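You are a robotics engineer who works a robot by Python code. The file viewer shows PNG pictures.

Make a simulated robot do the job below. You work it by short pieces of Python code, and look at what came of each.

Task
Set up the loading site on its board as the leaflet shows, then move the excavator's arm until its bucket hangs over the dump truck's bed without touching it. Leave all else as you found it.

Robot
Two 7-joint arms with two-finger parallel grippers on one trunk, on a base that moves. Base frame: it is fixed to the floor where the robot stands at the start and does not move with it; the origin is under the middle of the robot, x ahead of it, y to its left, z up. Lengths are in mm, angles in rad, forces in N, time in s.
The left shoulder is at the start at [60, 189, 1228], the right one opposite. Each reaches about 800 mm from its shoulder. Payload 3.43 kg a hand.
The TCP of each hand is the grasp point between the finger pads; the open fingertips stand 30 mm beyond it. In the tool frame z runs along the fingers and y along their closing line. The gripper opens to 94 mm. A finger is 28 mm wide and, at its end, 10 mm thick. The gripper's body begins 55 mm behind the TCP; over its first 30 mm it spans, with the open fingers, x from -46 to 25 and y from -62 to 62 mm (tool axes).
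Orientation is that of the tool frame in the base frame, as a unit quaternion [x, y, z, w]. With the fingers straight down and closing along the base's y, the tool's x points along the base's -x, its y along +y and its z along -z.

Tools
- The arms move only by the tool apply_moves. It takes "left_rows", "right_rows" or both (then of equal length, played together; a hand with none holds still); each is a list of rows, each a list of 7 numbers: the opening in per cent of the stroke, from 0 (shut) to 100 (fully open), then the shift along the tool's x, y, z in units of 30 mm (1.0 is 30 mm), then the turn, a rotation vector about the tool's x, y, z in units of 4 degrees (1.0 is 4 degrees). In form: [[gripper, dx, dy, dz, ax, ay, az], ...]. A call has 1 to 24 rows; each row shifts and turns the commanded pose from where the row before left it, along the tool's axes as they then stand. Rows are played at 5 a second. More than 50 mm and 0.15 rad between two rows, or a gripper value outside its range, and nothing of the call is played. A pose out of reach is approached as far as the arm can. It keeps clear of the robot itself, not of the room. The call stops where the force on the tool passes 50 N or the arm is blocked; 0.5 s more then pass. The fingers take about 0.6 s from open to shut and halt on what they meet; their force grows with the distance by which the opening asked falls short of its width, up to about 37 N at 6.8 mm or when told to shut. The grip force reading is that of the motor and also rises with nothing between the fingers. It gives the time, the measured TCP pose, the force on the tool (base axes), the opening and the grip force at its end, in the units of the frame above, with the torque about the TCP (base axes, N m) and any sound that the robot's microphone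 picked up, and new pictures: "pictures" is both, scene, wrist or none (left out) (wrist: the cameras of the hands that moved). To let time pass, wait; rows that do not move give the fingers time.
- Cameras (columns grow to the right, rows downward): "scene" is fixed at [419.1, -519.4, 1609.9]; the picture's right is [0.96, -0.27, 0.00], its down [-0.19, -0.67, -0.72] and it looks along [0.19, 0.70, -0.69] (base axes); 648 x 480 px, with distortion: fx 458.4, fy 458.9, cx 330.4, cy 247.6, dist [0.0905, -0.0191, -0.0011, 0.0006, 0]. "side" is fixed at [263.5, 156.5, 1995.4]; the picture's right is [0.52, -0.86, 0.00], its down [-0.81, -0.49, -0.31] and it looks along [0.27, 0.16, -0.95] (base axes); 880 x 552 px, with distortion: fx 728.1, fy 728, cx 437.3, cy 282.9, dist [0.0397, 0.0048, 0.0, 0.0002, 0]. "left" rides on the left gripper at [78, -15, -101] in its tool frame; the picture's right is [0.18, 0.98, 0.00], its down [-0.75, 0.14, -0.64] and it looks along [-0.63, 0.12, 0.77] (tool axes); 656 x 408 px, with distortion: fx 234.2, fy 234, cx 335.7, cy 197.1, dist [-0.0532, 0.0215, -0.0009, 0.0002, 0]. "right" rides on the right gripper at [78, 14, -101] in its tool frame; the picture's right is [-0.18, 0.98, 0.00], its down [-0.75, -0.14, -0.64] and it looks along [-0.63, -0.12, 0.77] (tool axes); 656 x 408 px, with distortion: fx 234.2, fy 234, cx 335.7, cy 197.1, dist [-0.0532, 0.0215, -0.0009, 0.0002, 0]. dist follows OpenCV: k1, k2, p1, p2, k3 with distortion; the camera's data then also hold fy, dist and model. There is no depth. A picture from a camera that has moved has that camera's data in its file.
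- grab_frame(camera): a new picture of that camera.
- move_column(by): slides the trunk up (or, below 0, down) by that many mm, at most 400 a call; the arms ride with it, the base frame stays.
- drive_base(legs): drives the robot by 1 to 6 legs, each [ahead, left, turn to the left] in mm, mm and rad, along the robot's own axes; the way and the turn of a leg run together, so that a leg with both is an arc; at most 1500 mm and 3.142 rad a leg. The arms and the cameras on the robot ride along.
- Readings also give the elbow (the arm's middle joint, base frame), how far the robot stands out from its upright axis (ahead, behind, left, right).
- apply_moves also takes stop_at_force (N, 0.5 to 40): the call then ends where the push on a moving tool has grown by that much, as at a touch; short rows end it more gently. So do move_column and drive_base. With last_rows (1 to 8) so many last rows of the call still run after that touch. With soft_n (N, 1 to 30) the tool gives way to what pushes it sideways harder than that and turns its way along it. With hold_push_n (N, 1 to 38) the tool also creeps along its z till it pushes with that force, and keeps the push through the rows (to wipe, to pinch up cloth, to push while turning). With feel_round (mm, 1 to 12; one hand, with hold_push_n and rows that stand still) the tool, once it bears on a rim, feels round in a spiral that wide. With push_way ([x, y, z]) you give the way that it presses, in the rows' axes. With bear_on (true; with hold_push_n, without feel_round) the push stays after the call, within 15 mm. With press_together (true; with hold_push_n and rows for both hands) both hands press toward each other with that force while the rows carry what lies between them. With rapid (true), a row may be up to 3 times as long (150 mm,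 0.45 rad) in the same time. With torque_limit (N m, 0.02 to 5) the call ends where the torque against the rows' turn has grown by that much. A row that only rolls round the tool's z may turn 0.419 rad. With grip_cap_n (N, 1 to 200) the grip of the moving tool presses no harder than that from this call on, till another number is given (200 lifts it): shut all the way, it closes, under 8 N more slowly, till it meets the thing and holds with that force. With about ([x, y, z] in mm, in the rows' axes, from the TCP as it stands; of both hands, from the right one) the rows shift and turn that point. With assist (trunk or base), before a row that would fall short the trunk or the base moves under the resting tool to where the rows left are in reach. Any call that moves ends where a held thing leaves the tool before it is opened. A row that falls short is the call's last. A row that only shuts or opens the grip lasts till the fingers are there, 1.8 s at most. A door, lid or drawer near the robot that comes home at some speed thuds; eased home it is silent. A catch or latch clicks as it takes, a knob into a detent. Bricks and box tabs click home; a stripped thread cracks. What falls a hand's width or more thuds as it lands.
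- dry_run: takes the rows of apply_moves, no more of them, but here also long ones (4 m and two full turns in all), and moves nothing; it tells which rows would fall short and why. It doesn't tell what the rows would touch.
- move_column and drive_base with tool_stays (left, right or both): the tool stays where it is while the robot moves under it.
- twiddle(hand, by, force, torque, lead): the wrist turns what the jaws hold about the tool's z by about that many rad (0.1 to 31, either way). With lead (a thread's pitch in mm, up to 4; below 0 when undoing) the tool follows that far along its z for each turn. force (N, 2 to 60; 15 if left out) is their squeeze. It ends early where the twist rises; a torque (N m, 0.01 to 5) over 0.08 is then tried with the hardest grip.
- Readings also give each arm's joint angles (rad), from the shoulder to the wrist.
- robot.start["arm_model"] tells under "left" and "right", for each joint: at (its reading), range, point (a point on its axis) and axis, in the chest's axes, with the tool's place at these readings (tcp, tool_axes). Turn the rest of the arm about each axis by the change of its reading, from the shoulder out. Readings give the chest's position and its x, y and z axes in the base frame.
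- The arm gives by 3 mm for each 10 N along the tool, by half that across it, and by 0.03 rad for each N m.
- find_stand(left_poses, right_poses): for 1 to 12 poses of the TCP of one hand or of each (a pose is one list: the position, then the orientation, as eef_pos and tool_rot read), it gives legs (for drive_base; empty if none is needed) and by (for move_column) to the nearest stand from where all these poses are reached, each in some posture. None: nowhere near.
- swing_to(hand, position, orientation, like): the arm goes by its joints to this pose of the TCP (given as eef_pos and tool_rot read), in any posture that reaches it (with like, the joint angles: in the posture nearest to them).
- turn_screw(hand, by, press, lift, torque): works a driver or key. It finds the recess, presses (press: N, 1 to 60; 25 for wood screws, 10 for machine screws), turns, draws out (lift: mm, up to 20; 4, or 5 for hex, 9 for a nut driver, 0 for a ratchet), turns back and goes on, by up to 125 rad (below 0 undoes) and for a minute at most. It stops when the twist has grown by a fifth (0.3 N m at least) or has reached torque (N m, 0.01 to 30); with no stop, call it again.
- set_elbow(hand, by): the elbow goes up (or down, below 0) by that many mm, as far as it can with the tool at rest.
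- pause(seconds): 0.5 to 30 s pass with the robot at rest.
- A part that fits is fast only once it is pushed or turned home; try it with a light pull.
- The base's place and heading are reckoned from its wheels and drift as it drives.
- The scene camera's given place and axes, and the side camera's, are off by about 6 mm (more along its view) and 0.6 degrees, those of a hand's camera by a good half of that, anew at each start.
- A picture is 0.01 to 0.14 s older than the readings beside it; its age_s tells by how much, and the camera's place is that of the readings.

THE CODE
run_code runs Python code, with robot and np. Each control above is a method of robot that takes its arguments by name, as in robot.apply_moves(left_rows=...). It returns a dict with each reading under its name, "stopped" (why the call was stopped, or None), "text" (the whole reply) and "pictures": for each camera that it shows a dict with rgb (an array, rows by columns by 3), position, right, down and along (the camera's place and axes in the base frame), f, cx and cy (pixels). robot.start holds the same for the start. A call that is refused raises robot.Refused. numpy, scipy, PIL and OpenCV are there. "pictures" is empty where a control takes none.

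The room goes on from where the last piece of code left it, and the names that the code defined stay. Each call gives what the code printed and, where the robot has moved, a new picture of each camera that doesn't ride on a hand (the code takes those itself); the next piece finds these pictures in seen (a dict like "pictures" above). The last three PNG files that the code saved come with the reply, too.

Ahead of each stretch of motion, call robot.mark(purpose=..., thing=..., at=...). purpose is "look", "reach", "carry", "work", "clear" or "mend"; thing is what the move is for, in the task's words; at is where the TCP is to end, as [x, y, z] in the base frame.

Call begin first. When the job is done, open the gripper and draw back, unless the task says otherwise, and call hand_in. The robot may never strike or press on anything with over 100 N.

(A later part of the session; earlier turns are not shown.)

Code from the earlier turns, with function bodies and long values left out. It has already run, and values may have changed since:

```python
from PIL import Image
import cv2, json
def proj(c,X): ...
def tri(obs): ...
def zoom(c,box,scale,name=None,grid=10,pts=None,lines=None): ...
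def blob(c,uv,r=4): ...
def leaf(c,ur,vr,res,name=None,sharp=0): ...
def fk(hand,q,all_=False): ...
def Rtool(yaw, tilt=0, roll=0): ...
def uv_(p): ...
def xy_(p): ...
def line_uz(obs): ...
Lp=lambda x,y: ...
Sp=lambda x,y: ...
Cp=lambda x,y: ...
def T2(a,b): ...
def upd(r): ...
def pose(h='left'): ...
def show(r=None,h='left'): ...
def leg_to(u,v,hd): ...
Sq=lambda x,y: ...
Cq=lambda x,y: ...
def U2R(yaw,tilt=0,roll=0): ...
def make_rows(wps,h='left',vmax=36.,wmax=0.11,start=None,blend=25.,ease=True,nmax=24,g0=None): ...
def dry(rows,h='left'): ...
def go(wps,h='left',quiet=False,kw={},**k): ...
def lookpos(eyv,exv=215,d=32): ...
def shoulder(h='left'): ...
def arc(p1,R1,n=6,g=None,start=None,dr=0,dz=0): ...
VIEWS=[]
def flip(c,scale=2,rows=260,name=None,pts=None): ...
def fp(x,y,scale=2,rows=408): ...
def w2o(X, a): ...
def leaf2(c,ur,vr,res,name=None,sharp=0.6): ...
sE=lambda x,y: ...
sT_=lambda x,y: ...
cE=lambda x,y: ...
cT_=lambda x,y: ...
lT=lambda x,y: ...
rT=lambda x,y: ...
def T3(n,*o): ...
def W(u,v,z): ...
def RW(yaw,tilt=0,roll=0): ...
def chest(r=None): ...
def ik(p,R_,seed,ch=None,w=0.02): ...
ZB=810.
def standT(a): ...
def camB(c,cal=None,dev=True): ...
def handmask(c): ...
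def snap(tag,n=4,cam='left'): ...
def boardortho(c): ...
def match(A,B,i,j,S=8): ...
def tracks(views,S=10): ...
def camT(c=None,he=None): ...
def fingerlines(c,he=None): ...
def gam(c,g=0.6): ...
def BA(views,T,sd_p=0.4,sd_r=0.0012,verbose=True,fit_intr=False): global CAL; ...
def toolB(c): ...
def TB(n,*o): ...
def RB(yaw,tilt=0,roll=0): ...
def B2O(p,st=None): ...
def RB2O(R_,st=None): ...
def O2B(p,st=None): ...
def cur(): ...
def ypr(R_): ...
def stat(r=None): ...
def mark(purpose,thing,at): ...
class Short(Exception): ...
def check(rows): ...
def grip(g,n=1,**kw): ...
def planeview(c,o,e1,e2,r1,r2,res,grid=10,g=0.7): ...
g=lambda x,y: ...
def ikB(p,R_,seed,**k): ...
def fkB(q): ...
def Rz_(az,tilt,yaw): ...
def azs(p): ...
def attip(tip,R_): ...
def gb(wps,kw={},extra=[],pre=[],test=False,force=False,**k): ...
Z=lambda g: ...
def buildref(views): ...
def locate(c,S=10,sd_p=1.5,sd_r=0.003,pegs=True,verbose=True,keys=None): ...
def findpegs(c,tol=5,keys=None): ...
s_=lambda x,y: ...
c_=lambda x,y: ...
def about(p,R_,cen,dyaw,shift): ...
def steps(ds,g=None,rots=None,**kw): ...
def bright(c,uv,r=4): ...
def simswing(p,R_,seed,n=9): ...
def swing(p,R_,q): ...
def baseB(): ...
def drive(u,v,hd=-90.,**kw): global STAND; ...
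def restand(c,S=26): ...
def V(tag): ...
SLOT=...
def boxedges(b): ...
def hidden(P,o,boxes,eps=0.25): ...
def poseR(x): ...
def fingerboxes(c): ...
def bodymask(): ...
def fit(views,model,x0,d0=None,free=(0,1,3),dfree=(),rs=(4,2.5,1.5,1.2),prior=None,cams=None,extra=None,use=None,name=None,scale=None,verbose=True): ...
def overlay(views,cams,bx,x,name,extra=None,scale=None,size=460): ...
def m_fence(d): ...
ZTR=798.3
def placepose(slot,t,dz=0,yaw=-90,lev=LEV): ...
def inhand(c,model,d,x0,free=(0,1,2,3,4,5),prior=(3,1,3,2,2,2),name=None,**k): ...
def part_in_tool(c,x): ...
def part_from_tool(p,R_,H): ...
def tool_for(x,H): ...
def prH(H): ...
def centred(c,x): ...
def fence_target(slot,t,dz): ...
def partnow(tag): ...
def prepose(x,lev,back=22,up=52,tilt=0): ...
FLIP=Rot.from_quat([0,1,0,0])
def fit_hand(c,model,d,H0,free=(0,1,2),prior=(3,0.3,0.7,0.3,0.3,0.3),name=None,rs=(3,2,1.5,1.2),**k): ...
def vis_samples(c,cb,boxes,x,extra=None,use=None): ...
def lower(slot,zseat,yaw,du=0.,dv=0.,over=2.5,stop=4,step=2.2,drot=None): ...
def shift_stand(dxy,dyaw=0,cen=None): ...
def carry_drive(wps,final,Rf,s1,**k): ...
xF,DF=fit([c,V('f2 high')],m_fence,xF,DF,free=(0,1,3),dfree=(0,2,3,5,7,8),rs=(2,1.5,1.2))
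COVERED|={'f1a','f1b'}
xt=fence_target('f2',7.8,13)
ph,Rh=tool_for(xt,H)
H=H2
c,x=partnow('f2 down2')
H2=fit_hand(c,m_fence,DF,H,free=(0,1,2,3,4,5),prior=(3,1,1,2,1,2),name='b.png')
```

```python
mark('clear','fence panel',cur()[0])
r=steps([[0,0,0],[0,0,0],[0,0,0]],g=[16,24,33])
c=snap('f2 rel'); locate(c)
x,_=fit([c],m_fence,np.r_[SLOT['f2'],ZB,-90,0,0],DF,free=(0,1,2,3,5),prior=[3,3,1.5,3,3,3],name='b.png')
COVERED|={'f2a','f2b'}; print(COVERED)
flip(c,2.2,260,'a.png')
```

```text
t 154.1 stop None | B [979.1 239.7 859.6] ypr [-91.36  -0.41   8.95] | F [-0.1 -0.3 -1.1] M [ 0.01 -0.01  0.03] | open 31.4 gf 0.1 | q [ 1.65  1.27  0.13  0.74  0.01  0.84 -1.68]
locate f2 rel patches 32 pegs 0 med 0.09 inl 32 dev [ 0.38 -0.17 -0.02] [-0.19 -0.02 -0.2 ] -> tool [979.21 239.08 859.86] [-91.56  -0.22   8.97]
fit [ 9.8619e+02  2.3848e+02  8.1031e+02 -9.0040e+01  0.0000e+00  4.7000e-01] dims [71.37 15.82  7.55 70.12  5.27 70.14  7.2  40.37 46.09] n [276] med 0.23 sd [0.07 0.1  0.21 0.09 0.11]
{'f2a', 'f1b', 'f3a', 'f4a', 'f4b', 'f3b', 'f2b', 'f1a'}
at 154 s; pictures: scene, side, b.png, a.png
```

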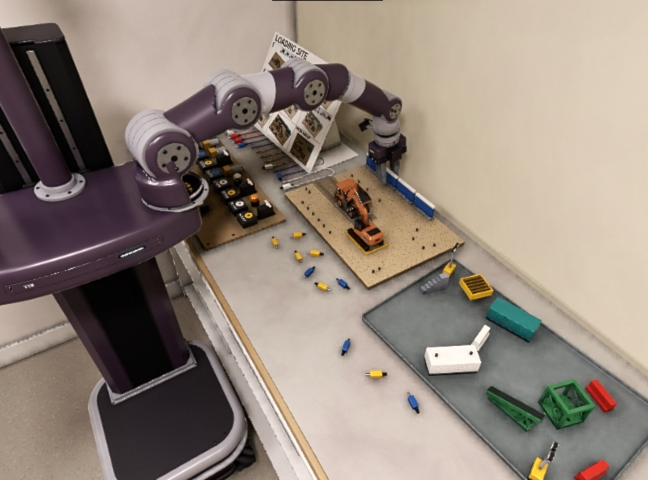

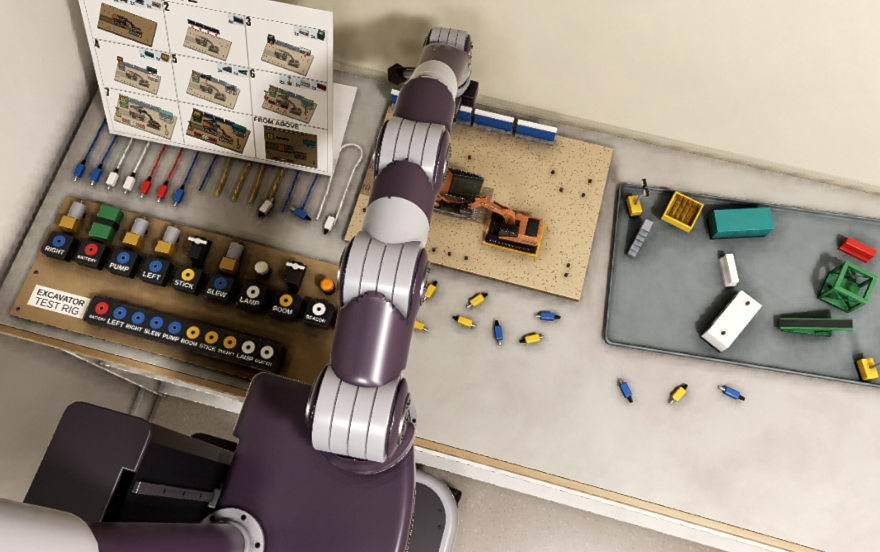

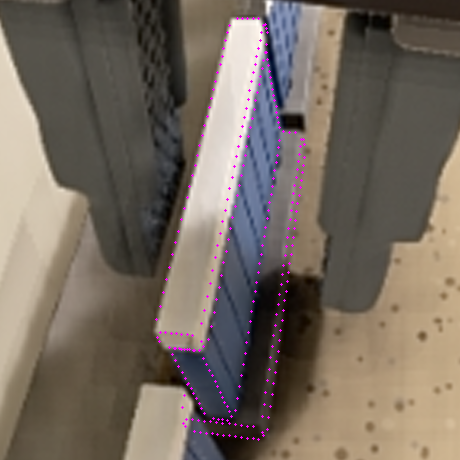

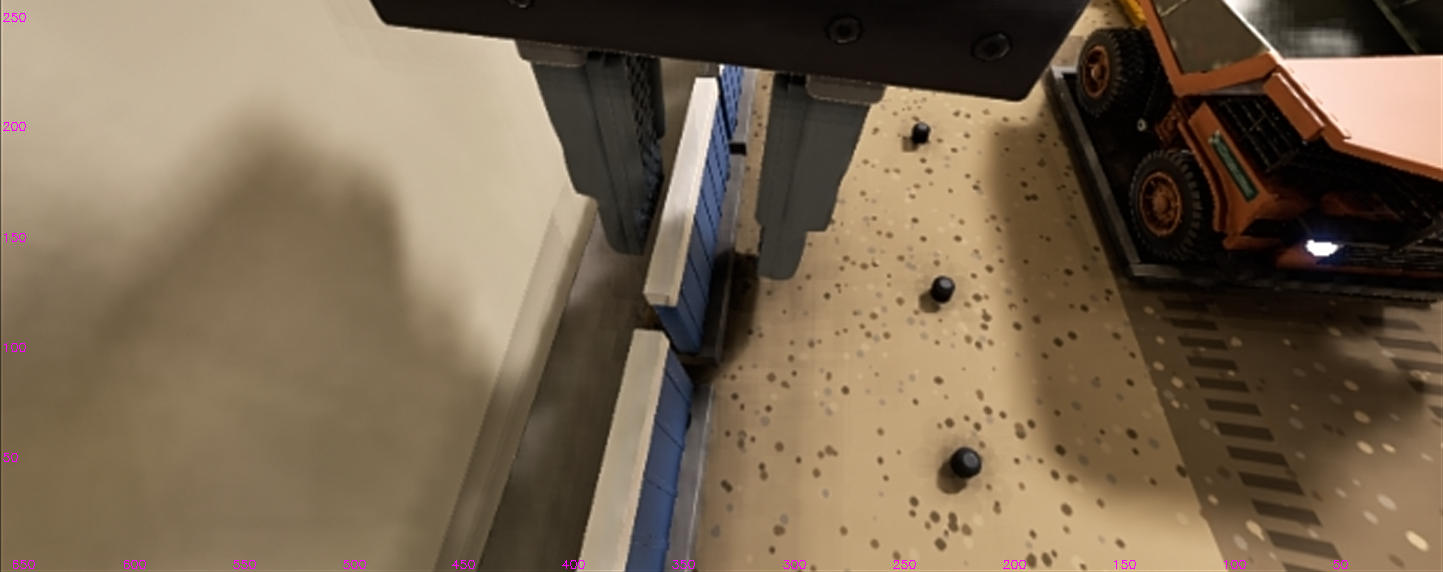

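```python
def Vt(t): return [v for v in VIEWS if v['tag']==t][-1]
for t,n in (('leaf1','a.png'),('leaf2','b.png'),('leaf3','c.png')):
    v=Vt(t); im=cv2.resize(v['rgb'],None,fx=2.2,fy=2.2,interpolation=cv2.INTER_CUBIC)[::-1,::-1]; Image.fromarray(im.copy()).save(n)
```

```text
at 154 s; pictures: a.png, b.png, c.png
```

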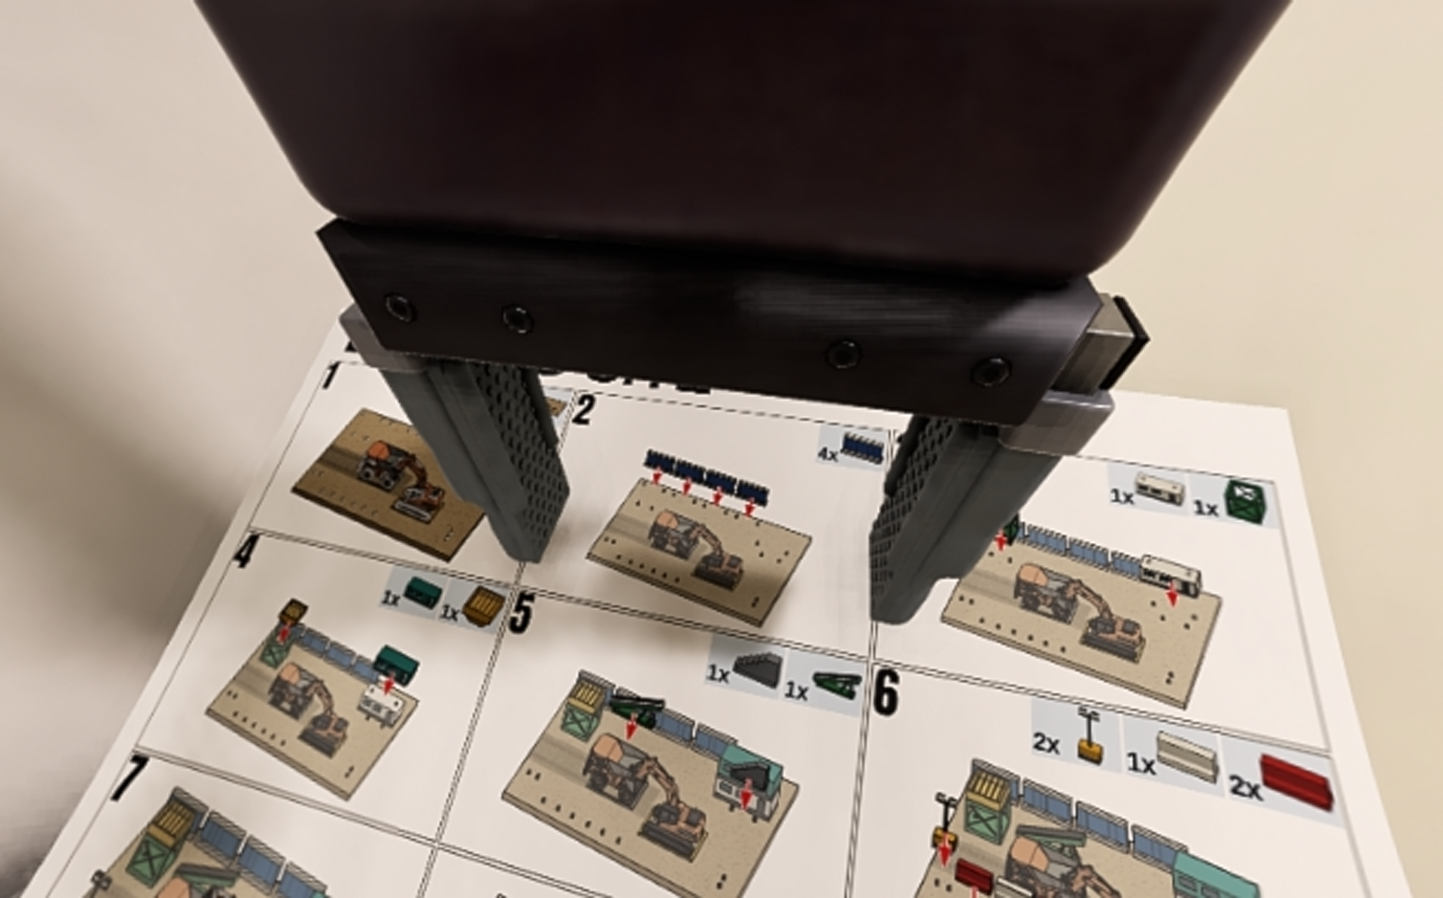

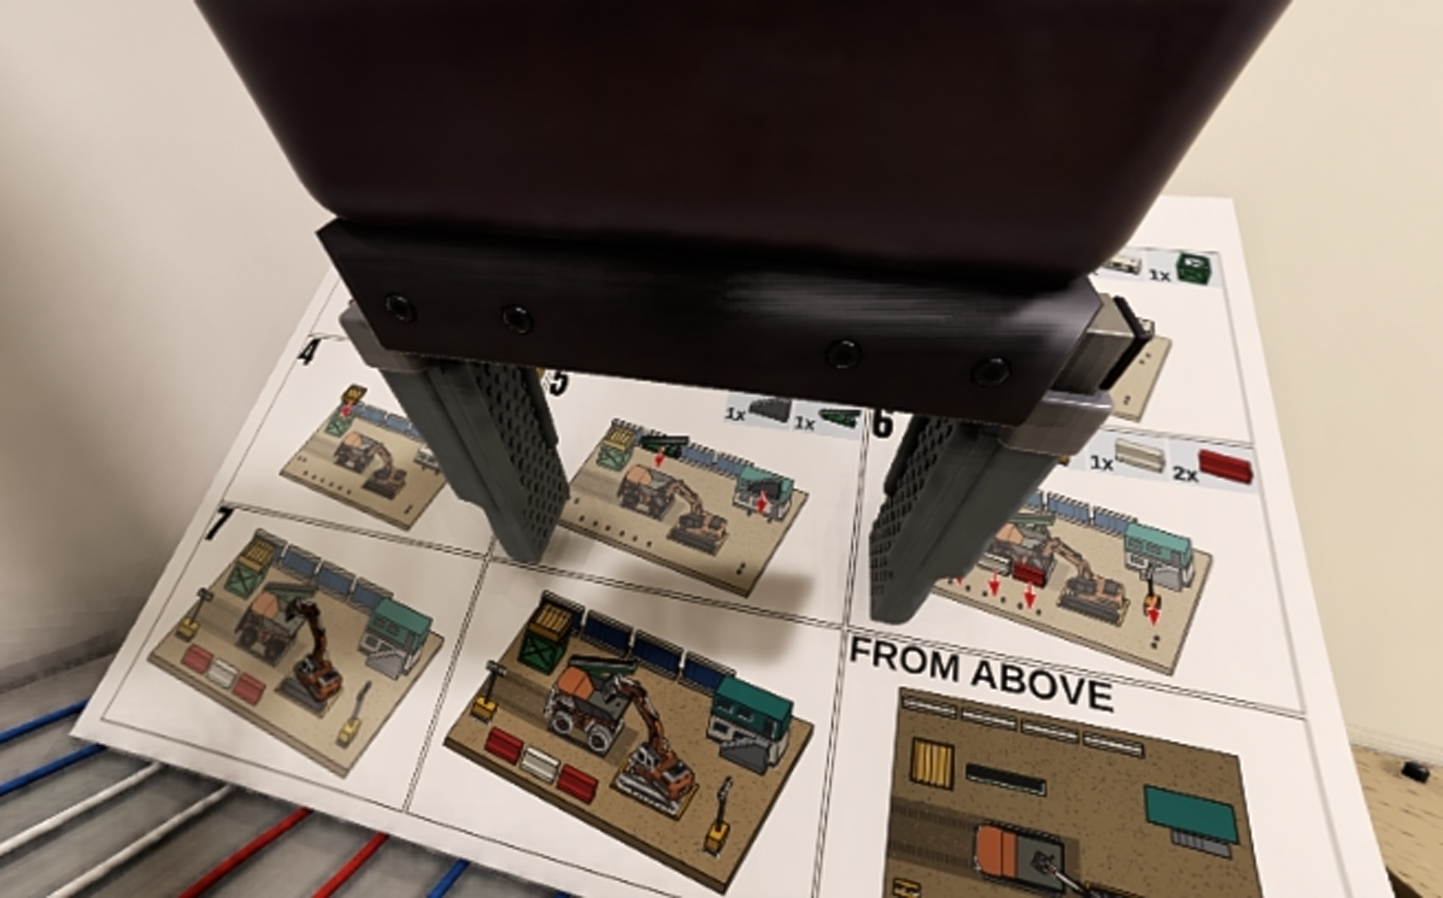

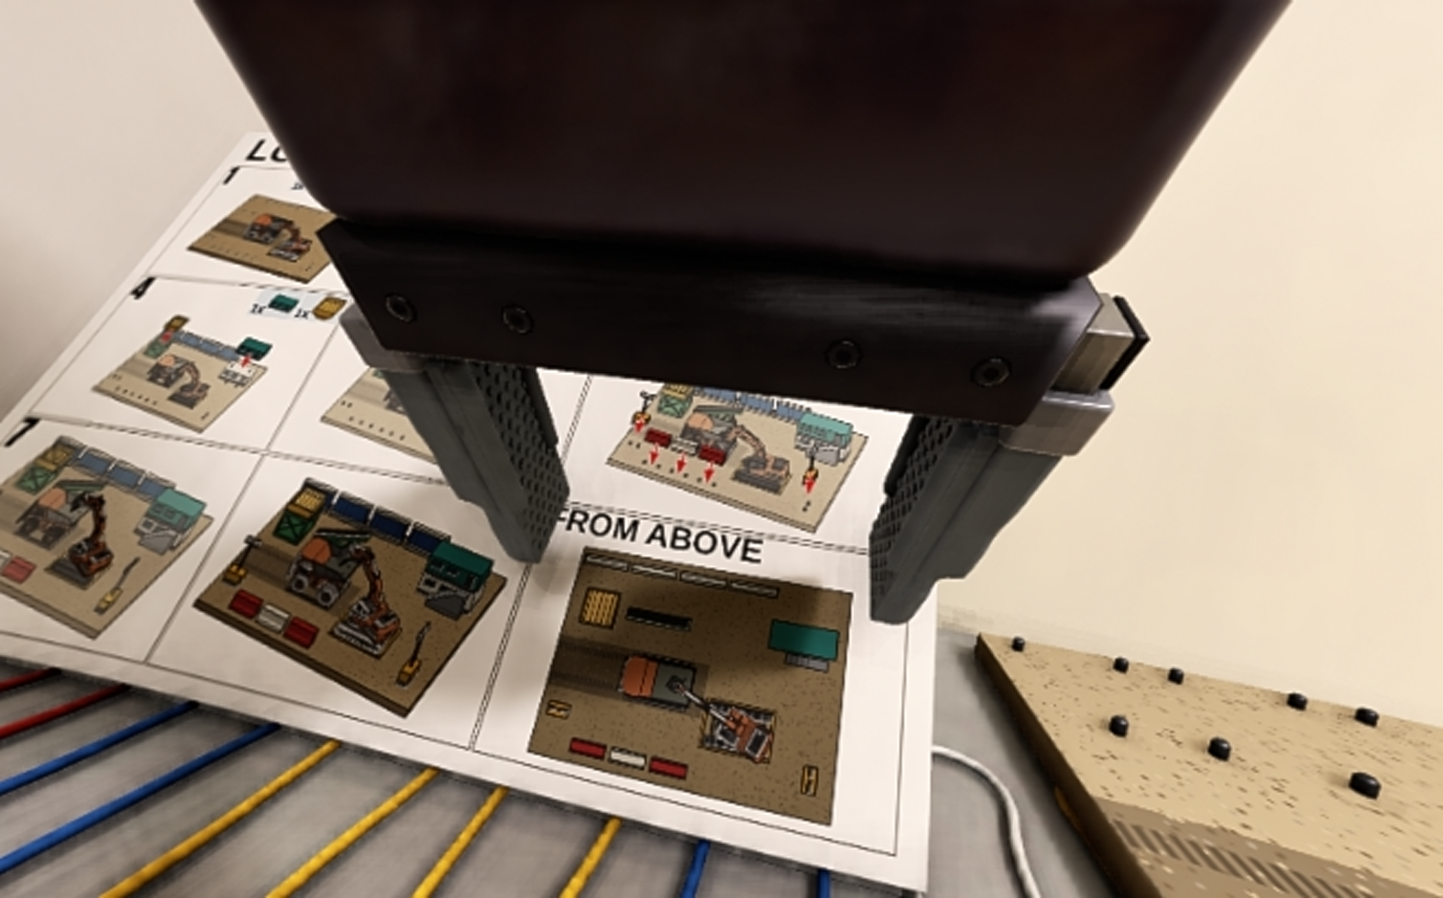

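```python
def m_tower(d): 
    w,h,t,b=d[0]/2,d[1],d[2],d[3]
    bx=[(-w,w,-w,w,0,b)]
    bx+=[(-w,w,w-t,w,h-t,h),(-w,w,-w,-w+t,h-t,h),(-w,-w+t,-w,w,h-t,h),(w-t,w,-w,w,h-t,h)]
    for sx in (-1,1):
        for sy in (-1,1):
            xs=sorted([sx*w,sx*(w-t)]); ys=sorted([sy*w,sy*(w-t)]); bx.append((xs[0],xs[1],ys[0],ys[1],b,h-t))
    return bx
vs=[VIEWS[44],VIEWS[45],VIEWS[36]]
ims=[]
for v in vs:
    cb=camB(v); uv=proj(cb,np.array([835,-482,830.])); print(uv)
    ims.append(zoom(gam(v,0.7),(uv[0]-60,uv[1]-60,uv[0]+60,uv[1]+60),4,grid=0)[::-1,::-1])
Image.fromarray(np.hstack(ims)).save('a.png')
xt_,DT=fit(vs[:2],m_tower,[835,-482,ZTR,-15,0,0],[52,58,5,5],dfree=(0,1,2,3),name='b.png')
```

```text
[257.68591286 168.86444699]
[234.71410866 203.93076756]
[226.59993075 178.91325752]
fit [ 834.7  -483.56  798.3   -14.98    0.      0.  ] dims [50.98 56.33  3.89  2.43] n [310, 350] med 0.28 sd [0.07 0.09 0.09 0.09 0.12 0.05 0.18]
at 154 s; pictures: a.png, b.png
```

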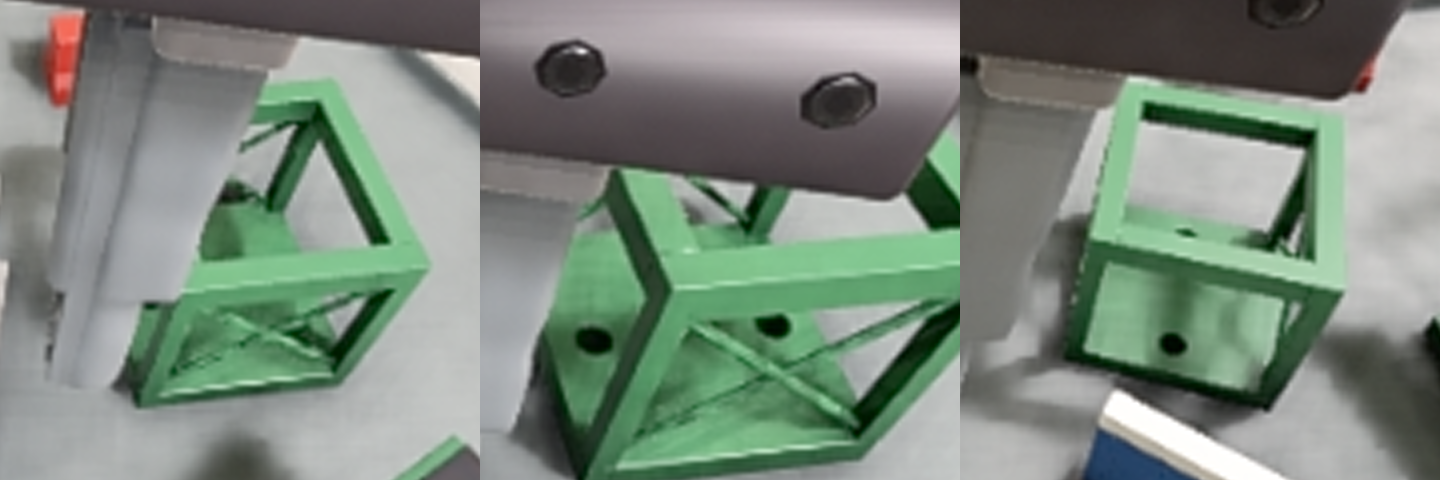

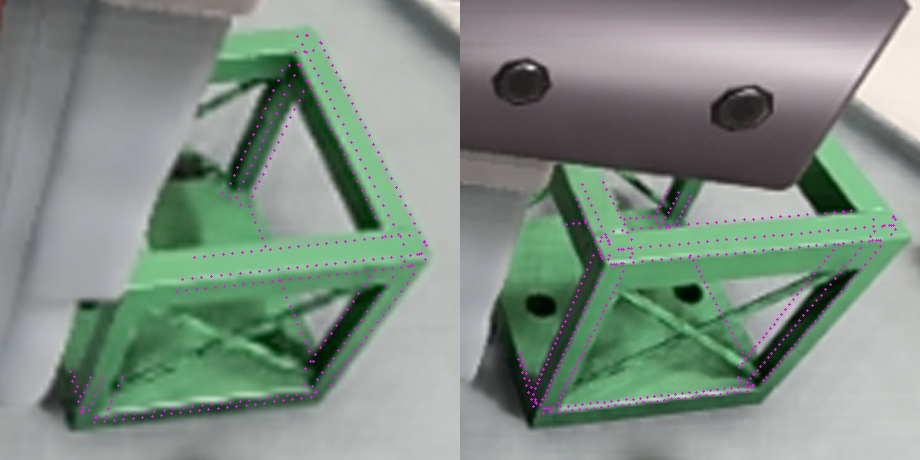

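```python
for w,h in ((54,58),(54,60),(56,58)):
  for du in (-2,-4):
    xt_,DT=fit(vs[:2],m_tower,[835+du,-483,ZTR,-15,0,0],[w,h,6,7],dfree=(0,1,2,3),rs=(3,2,1.5,1.2))
xt_,DT=fit(vs[:2],m_tower,[832,-483,ZTR,-15,0,0],[54,58,6,7],dfree=(0,1,2,3),rs=(3,2,1.5,1.2),name='b.png')
```

```text
fit [ 832.86 -481.6   798.3   -15.06    0.      0.  ] dims [53.22 57.02  4.61  7.02] n [285, 365] med 0.17 sd [0.06 0.08 0.06 0.08 0.09 0.04 0.15]
fit [ 832.5  -484.41  798.3   -13.1     0.      0.  ] dims [54.19 54.42  5.    2.26] n [271, 317] med 0.33 sd [0.11 0.15 0.09 0.14 0.17 0.06 0.26]
fit [ 832.87 -481.65  798.3   -15.07    0.      0.  ] dims [53.25 61.64  4.65  6.95] n [258, 349] med 0.18 sd [0.07 0.08 0.06 0.09 0.09 0.04 0.16]
fit [ 832.92 -487.31  798.3   -14.1     0.      0.  ] dims [56.14 56.55  6.72  0.2 ] n [235, 367] med 0.23 sd [0.09 0.12 0.1  0.11 0.12 0.05 0.2 ]
fit [ 834.25 -484.5   798.3   -15.49    0.      0.  ] dims [57.56 56.75  6.64  6.65] n [209, 348] med 0.24 sd [0.1  0.12 0.11 0.15 0.11 0.05 0.19]
fit [ 832.18 -482.92  798.3   -15.24    0.      0.  ] dims [56.51 57.62  6.09  4.36] n [218, 334] med 0.2 sd [0.14 0.21 0.08 0.14 0.22 0.06 0.31]
fit [ 832.86 -481.61  798.3   -15.06    0.      0.  ] dims [53.22 57.02  4.6   7.02] n [285, 366] med 0.17 sd [0.06 0.08 0.06 0.08 0.09 0.04 0.15]
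at 154 s; pictures: b.png
```

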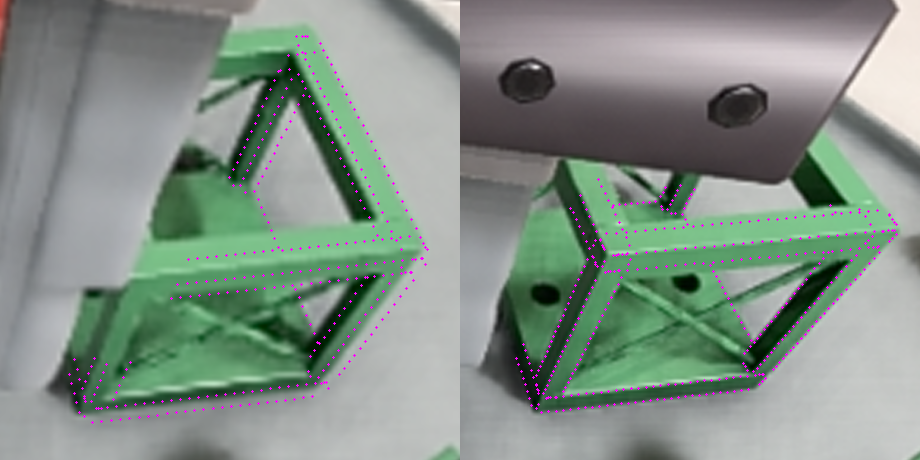

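```python
xt_=np.array([833.5,-482,ZTR,-15,0,0]); DT=np.array([53.2,57,4.8,7.])
pp,pg,Rg=prepose(xt_,57,back=18,up=62)
p0,R0_=cur()
w1=(p0+R0_.apply([0,1.5,-38]),R0_,33)
mark('reach','green tower',pg)
r=carry_drive([w1,(np.array([925,170,935.]),Rz_(-3,5,-72),50)],pp,Rg,(388,-195),g=82)
c=snap('tw pre')
x,DT=fit([c],m_tower,xt_,DT,dfree=(0,1,2,3),rs=(6,4,2.5,1.5,1.2),name='b.png')
flip(c,2.2,260,'a.png')
```

```text
before the drive at [818.1 -85.7 917.3]
t 158.6 stop None | B [814.  -84.4 913.8] ypr [-15.27  -0.24   0.31] | F [-0.6  0.4  0.1] M [-0.02 -0.02  0.02] | open 77.5 gf 0.1 | q [ 0.99  0.89  0.29  1.1  -0.    0.86  0.32]
    rows 15 miss [-4.2  1.4 -3.5] [ 0.37  0.15 -0.32]
t 161.1 stop None | B [ 812.6 -477.5  915.2] ypr [-15.5   -0.23   0.11] | F [-0.1  0.2 -0.4] M [ 0.03 -0.01 -0.02] | open 77.5 gf 0.1 | q [ 1.    0.88  0.29  1.11 -0.    0.86  0.31]
base [ 197.9 -138.7  -90.4] shoulder [ 390.  -196.9 1143.1] stand 7
fit [ 832.37 -482.78  798.3   -15.23    0.      0.  ] dims [48.21 56.33  5.11  6.31] n [433] med 0.23 sd [0.11 0.06 0.12 0.12 0.21 0.07 0.31]
at 161 s; pictures: scene, side, b.png, a.png
```

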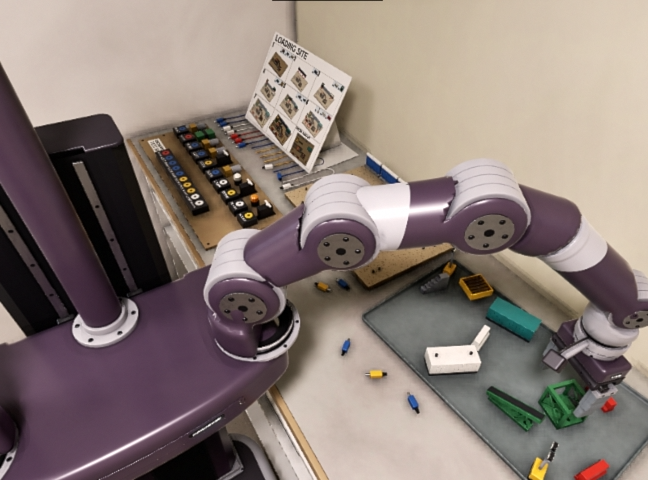

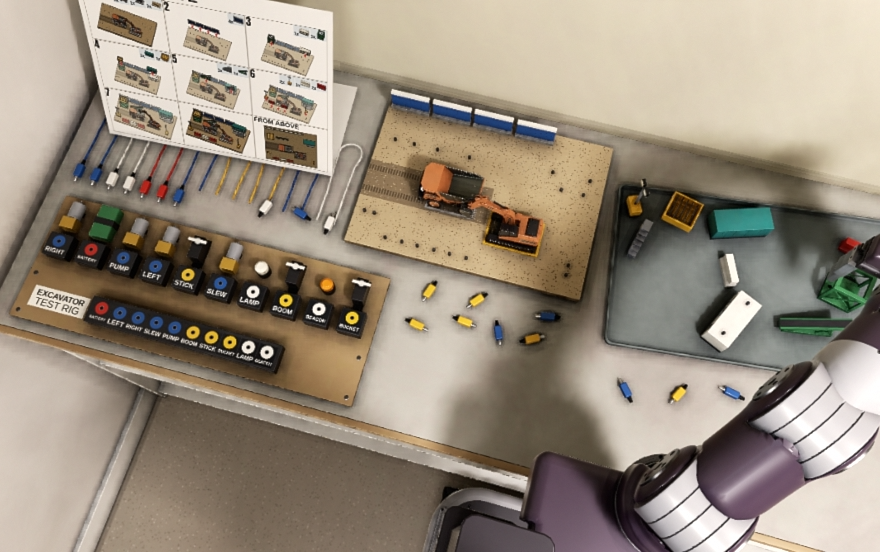

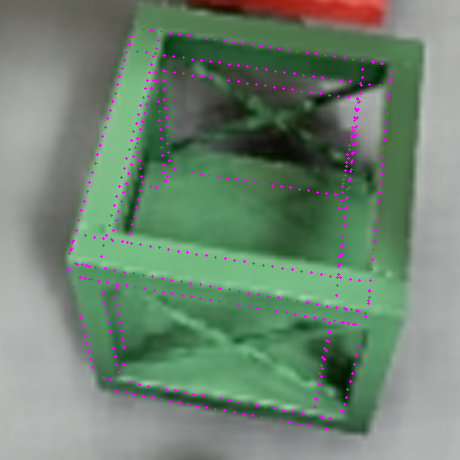

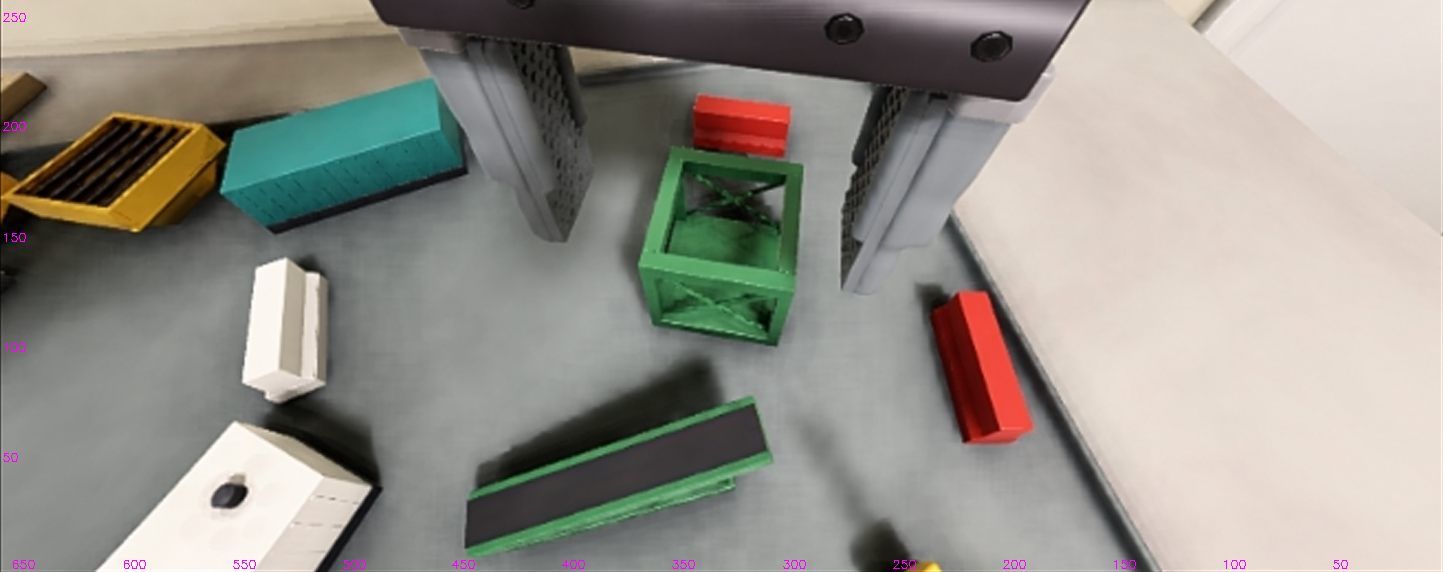

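```python
def score_grid(v,model,x,d,grid,cb=None,extra=None,use=None):
    """edge strength along the model's visible edges for shifts (n,3) of its place"""
    cb=cb or camB(v); bx=model(d); ei,fr,E=vis_samples(v,cb,bx,np.asarray(x,float),extra(d) if extra else None,use); R_=poseR(x)
    P=R_.apply(E[ei,0]+fr[:,None]*(E[ei,1]-E[ei,0]))+x[:3]; D=R_.apply(E[ei,1]-E[ei,0]); D/=np.linalg.norm(D,axis=1,keepdims=True)
    t=proj(cb,P+0.2*D)-proj(cb,P); t/=np.linalg.norm(t,axis=1,keepdims=True); n=np.c_[-t[:,1],t[:,0]]
    img=v.setdefault('sq',np.sqrt(v['f32']+8)*16); uv=proj(cb,(P[None]+np.asarray(grid)[:,None]).reshape(-1,3)).reshape(len(grid),-1,2)
    a=(uv+0.8*n).astype(np.float32); b=(uv-0.8*n).astype(np.float32)
    gm=np.linalg.norm(cv2.remap(img,a[...,0],a[...,1],cv2.INTER_LINEAR)-cv2.remap(img,b[...,0],b[...,1],cv2.INTER_LINEAR),axis=2)
    return (np.minimum(gm,70)**0.7).mean(1)
def search(v,model,x,d,S=9,yaws=(0,),step=0.75,**k):
    g=np.arange(-S,S+.01,step); G=np.array([[a,b,0] for a in g for b in g]); best=(-1,None)
    for dy in yaws:
        xx=np.array(x,float); xx[3]+=dy; s=score_grid(v,model,xx,d,G,**k); i=s.argmax()
        if s[i]>best[0]: xx[:3]+=G[i]; best=(s[i],xx)
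    print('search',round(float(best[0]),2),best[1].round(1)); return best[1]
DT=np.array([54,57,5.5,7.])
x=search(c,m_tower,xt_,DT,yaws=(-2,0,2))
x,DT=fit([c],m_tower,x,DT,dfree=(0,1,2,3),rs=(2,1.5,1.2),name='b.png')
```

```text
search 12.17 [ 834.2 -486.5  798.3  -15.     0.     0. ]
fit [ 834.52 -486.25  798.3   -15.09    0.      0.  ] dims [54.19 56.69  6.47  6.31] n [527] med 0.17 sd [0.1  0.04 0.08 0.09 0.18 0.05 0.27]
at 161 s; pictures: b.png
```

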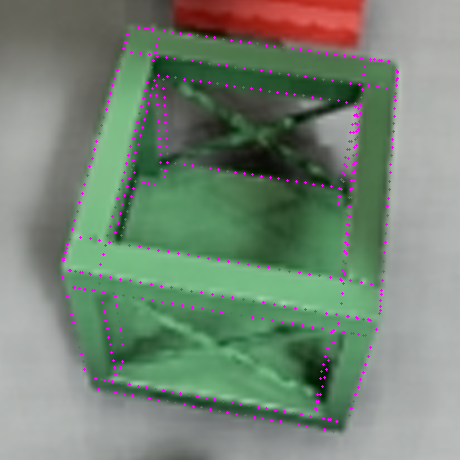

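```python
xt_=x.copy()
_,pg,Rg=prepose(xt_,58)
mark('reach','green tower',pg)
r=gb([(pg+[0,0,36],Rg,78),(pg,Rg,72)],vmax=26,blend=10,kw=dict(stop_at_force=8))
c=snap('tw at')
x=search(c,m_tower,xt_,DT,S=4)
x,_=fit([c],m_tower,x,DT,rs=(2,1.5,1.2),name='b.png')
prH(part_in_tool(c,x))
flip(c,2.2,260,'a.png')
```

```text
t 164.3 stop None | B [ 835.5 -487.3  855. ] ypr [-14.88  -0.1    0.31] | F [ 0.  -0.6  0.5] M [-0.04 -0.03  0.  ] | open 68.8 gf 0.0 | q [ 1.    1.11  0.25  0.92 -0.    0.86  0.32]
    rows 4 miss [ 1.  -1.  -1.3] [0.32 0.02 0.21]
search 11.05 [ 836.5 -485.8  798.3  -15.1    0.     0. ]
fit [ 836.31 -485.39  798.3   -14.88    0.      0.  ] dims [54.19 56.69  6.47  6.31] n [617] med 0.25 sd [0.03 0.02 0.06]
in tool [-0.42  1.75 56.73] [ 0.31 -0.1  -0.  ]
at 164 s; pictures: scene, side, b.png, a.png
```

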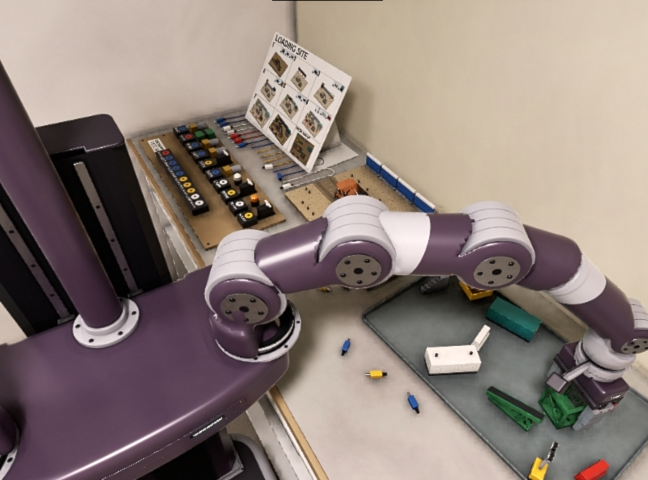

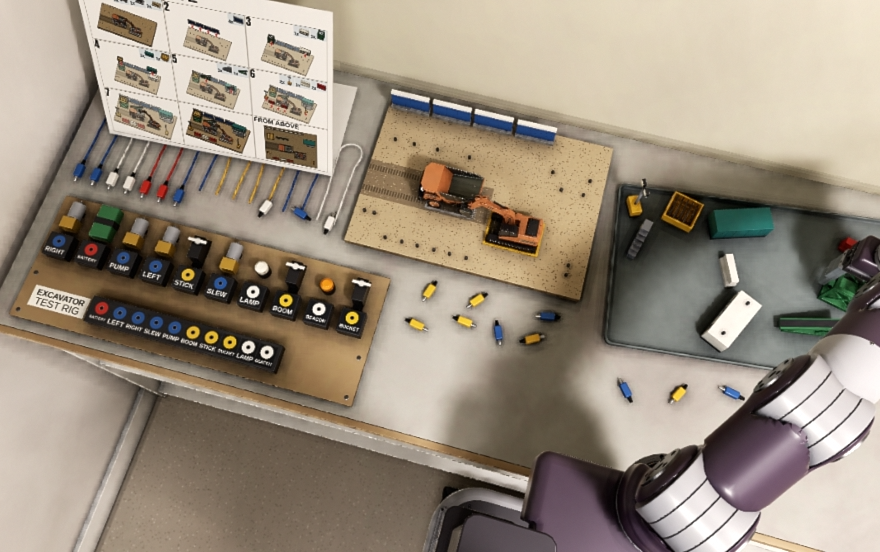

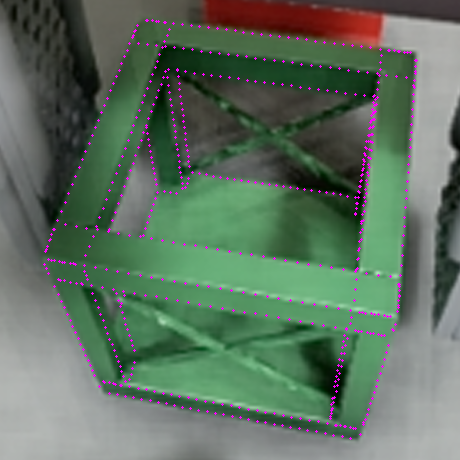

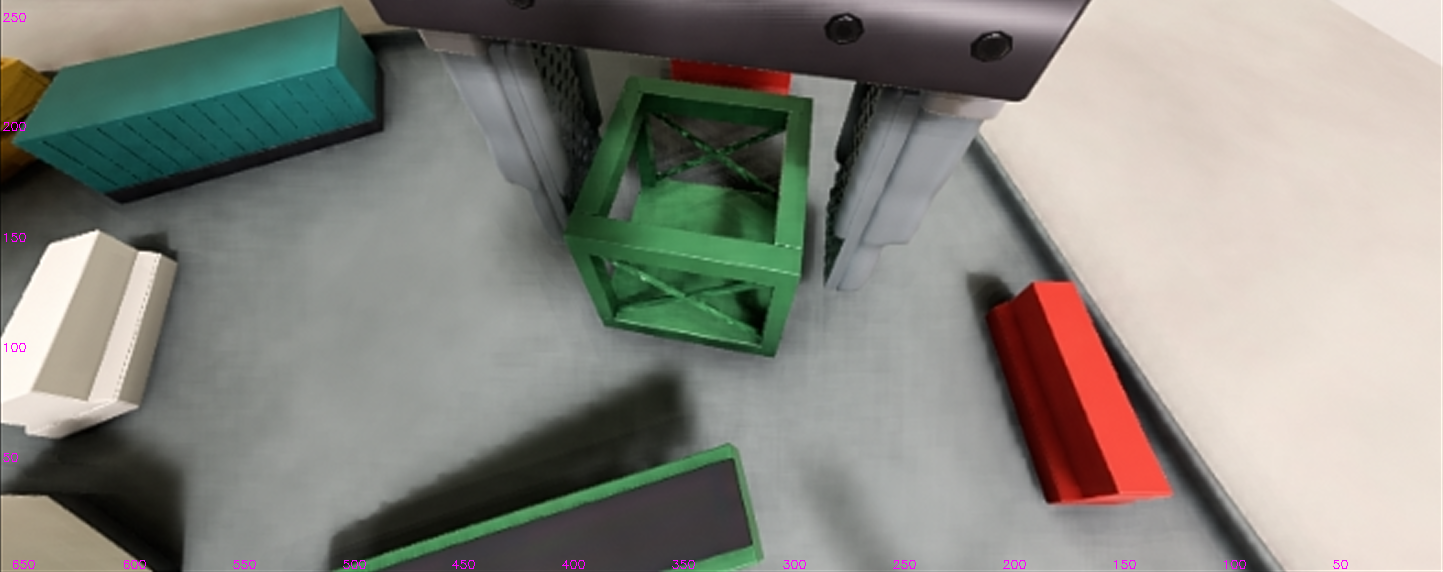

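```python
r=grip(0,grip_cap_n=15)
c=snap('tw held')
H=fit_hand(c,m_tower,DT,(np.array([-0.4,0,57.]),FLIP.inv()),free=(0,1,2,3,4,5),prior=(3,2,1,2,1,1),name='b.png')
assert 50<r['left_opening']<60
xt=np.r_[SLOT['tw'],ZB+13,0,0,0]; ph,Rh=tool_for(xt,H); print(ph.round(1),ypr(Rh))
mark('carry','green tower',ph)
p0,R0_=cur()
r=carry_drive([(p0+[0,0,40],R0_,0),(p0+[15,70,100],RB(-11),0)],[893,300,958],Rh,(388,200),g=0)
c=snap('tw high'); restand(c)
H=fit_hand(c,m_tower,DT,H,free=(0,1,2,3,4,5),prior=(3,2,1,2,1,1),name='b.png')
flip(c,2.2,260,'a.png')
```

```text
t 165.8 stop None | B [ 835.6 -486.9  854.8] ypr [-14.84  -0.02   0.36] | F [ 0.3 -0.2  0.9] M [0.04 0.03 0.02] | open 58.1 gf 13.5 | q [ 1.    1.11  0.25  0.92 -0.01  0.86  0.32]
fit [ 0.03 -0.71  1.15 -0.28 -0.1  -0.93] dims [54.19 56.69  6.47  6.31] n [618] med 0.24 sd [0.06 0.09 0.08 0.07 0.05 0.1 ]
in tool [-0.43 -0.71 55.85] [ 0.93 -0.1   0.28]
[915.6 308.5 878.9] [ 0.28 -0.1   0.93]
before the drive at [ 895.5 -101.6  958. ]
t 170.0 stop None | B [ 899.4 -102.5  957.1] ypr [-0.63 -0.25  0.59] | F [ 0.7 -0.2 -0.6] M [ 0.03 -0.03  0.04] | open 58.1 gf 14.0 | q [ 1.76  0.84  0.26  1.08 -0.01  0.96 -0.18]
    rows 16 miss [ 3.9 -1.  -0.9] [-0.34  0.16 -0.56]
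t 172.6 stop None | B [899.2 303.3 959.5] ypr [-0.7  -0.23  0.8 ] | F [-0.6  0.1 -0.7] M [-0.01 -0.02 -0.01] | open 58.1 gf 13.7 | q [ 1.76  0.84  0.26  1.08 -0.01  0.96 -0.18]
base [201.6 274.3 -90.1] shoulder [ 391.5  210.6 1143.3] stand 8
restand 106 inl 98 shift [ 1.1 -7. ] -0.27
restand 111 inl 103 shift [-0.  0.] 0.0
base [199.9 278.1 -89.8] shoulder [ 390.1  215.4 1143.3]
fit [-0.12 -0.18 -0.04 -0.29  0.2  -0.18] dims [54.19 56.69  6.47  6.31] n [620] med 0.27 sd [0.06 0.09 0.08 0.07 0.06 0.1 ]
in tool [-0.31 -0.89 55.88] [1.11 0.1  0.57]
at 173 s; pictures: scene, side, b.png, a.png
```

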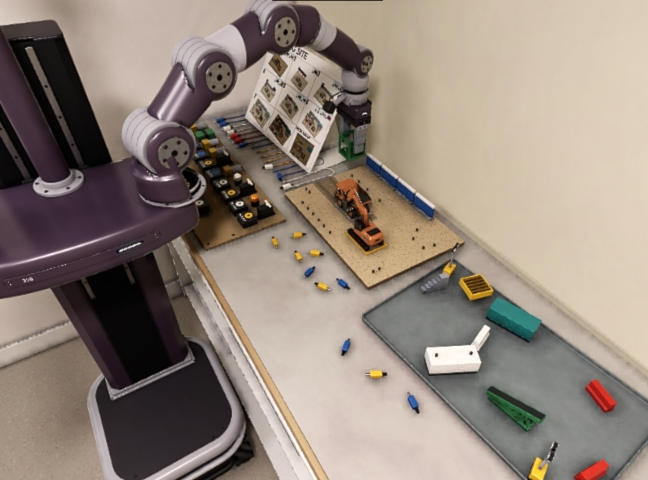

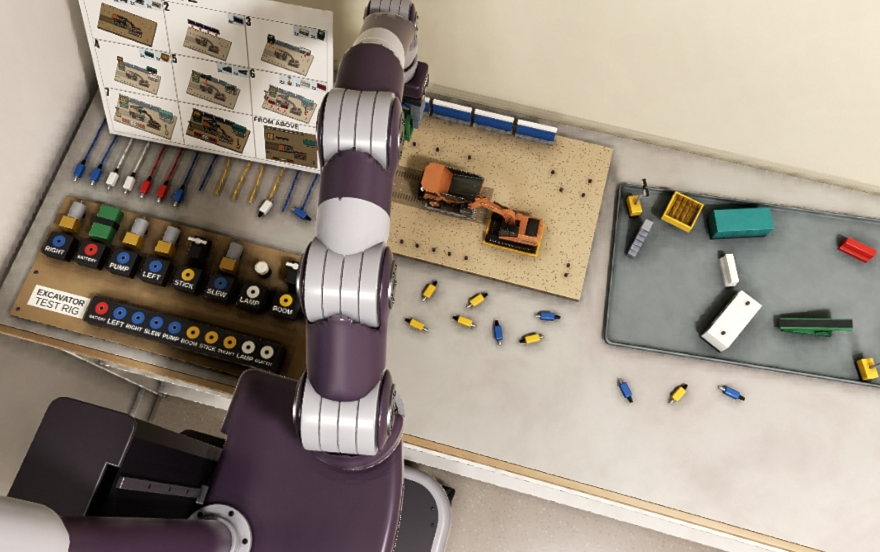

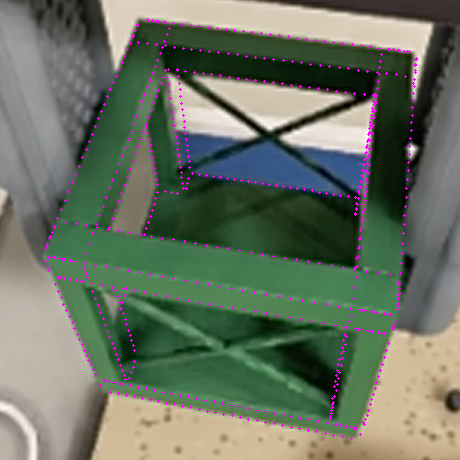

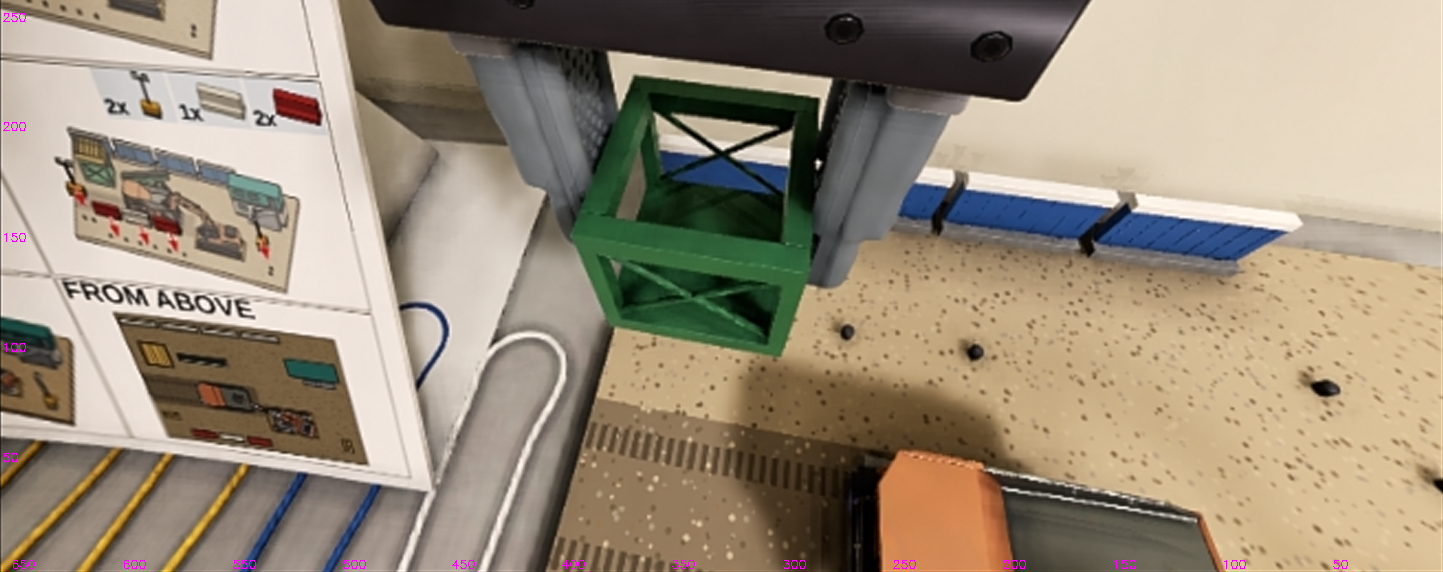

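```python
locate(c)
xt=np.r_[SLOT['tw'],ZB+13,0,0,0]; ph,Rh=tool_for(xt,H); print(ph.round(1),ypr(Rh))
r=gb([(ph+[0,0,30],Rh,0),(ph,Rh,0)],vmax=26,blend=10,kw=dict(stop_at_force=6))
c,x=partnow('tw hover')
H=fit_hand(c,m_tower,DT,H,free=(0,1,2,3,4,5),prior=(3,2,1,2,1,1),name='b.png')
print(part_from_tool(*toolB(c),H).round(2),SLOT['tw'])
flip(c,2.2,260,'a.png')
```

```text
locate tw high patches 107 pegs 3 med 0.05 inl 105 dev [ 0.61 -0.71 -1.69] [-0.04 -0.03 -0.08] -> tool [898.05 309.57 957.88] [-0.51 -0.2   0.76]
[915.5 308.5 878.9] [0.57 0.11 1.11]
t 176.3 stop None | B [915.7 311.  877.9] ypr [0.54 0.02 0.72] | F [ 0.5 -0.  -0.3] M [-0.02 -0.   -0.02] | open 58.1 gf 14.1 | q [ 1.75  1.07  0.25  0.93 -0.02  0.89 -0.16]
    rows 4 miss [ 0.2  2.5 -1. ] [-0.4   0.08 -0.03]
locate tw hover patches 64 pegs 2 med 0.08 inl 62 dev [ 0.08 -0.11 -0.2 ] [ 0.02 -0.04 -0.02] -> tool [915.83 310.89 877.71] [0.52 0.06 0.74]
   part [ 9.1620e+02  3.1072e+02  8.2182e+02 -5.0000e-02  4.0000e-02 -3.8000e-01]
fit [-0.19 -0.59  0.54  0.03 -0.19 -0.52] dims [54.19 56.69  6.47  6.31] n [617] med 0.24 sd [0.06 0.1  0.09 0.07 0.06 0.12]
in tool [-0.12 -1.47 55.33] [ 1.64 -0.09  0.55]
[ 9.1601e+02  3.1014e+02  8.2236e+02 -3.0000e-02 -1.5000e-01 -9.0000e-01] (915.95, 308.7)
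at 176 s; pictures: scene, side, b.png, a.png
```

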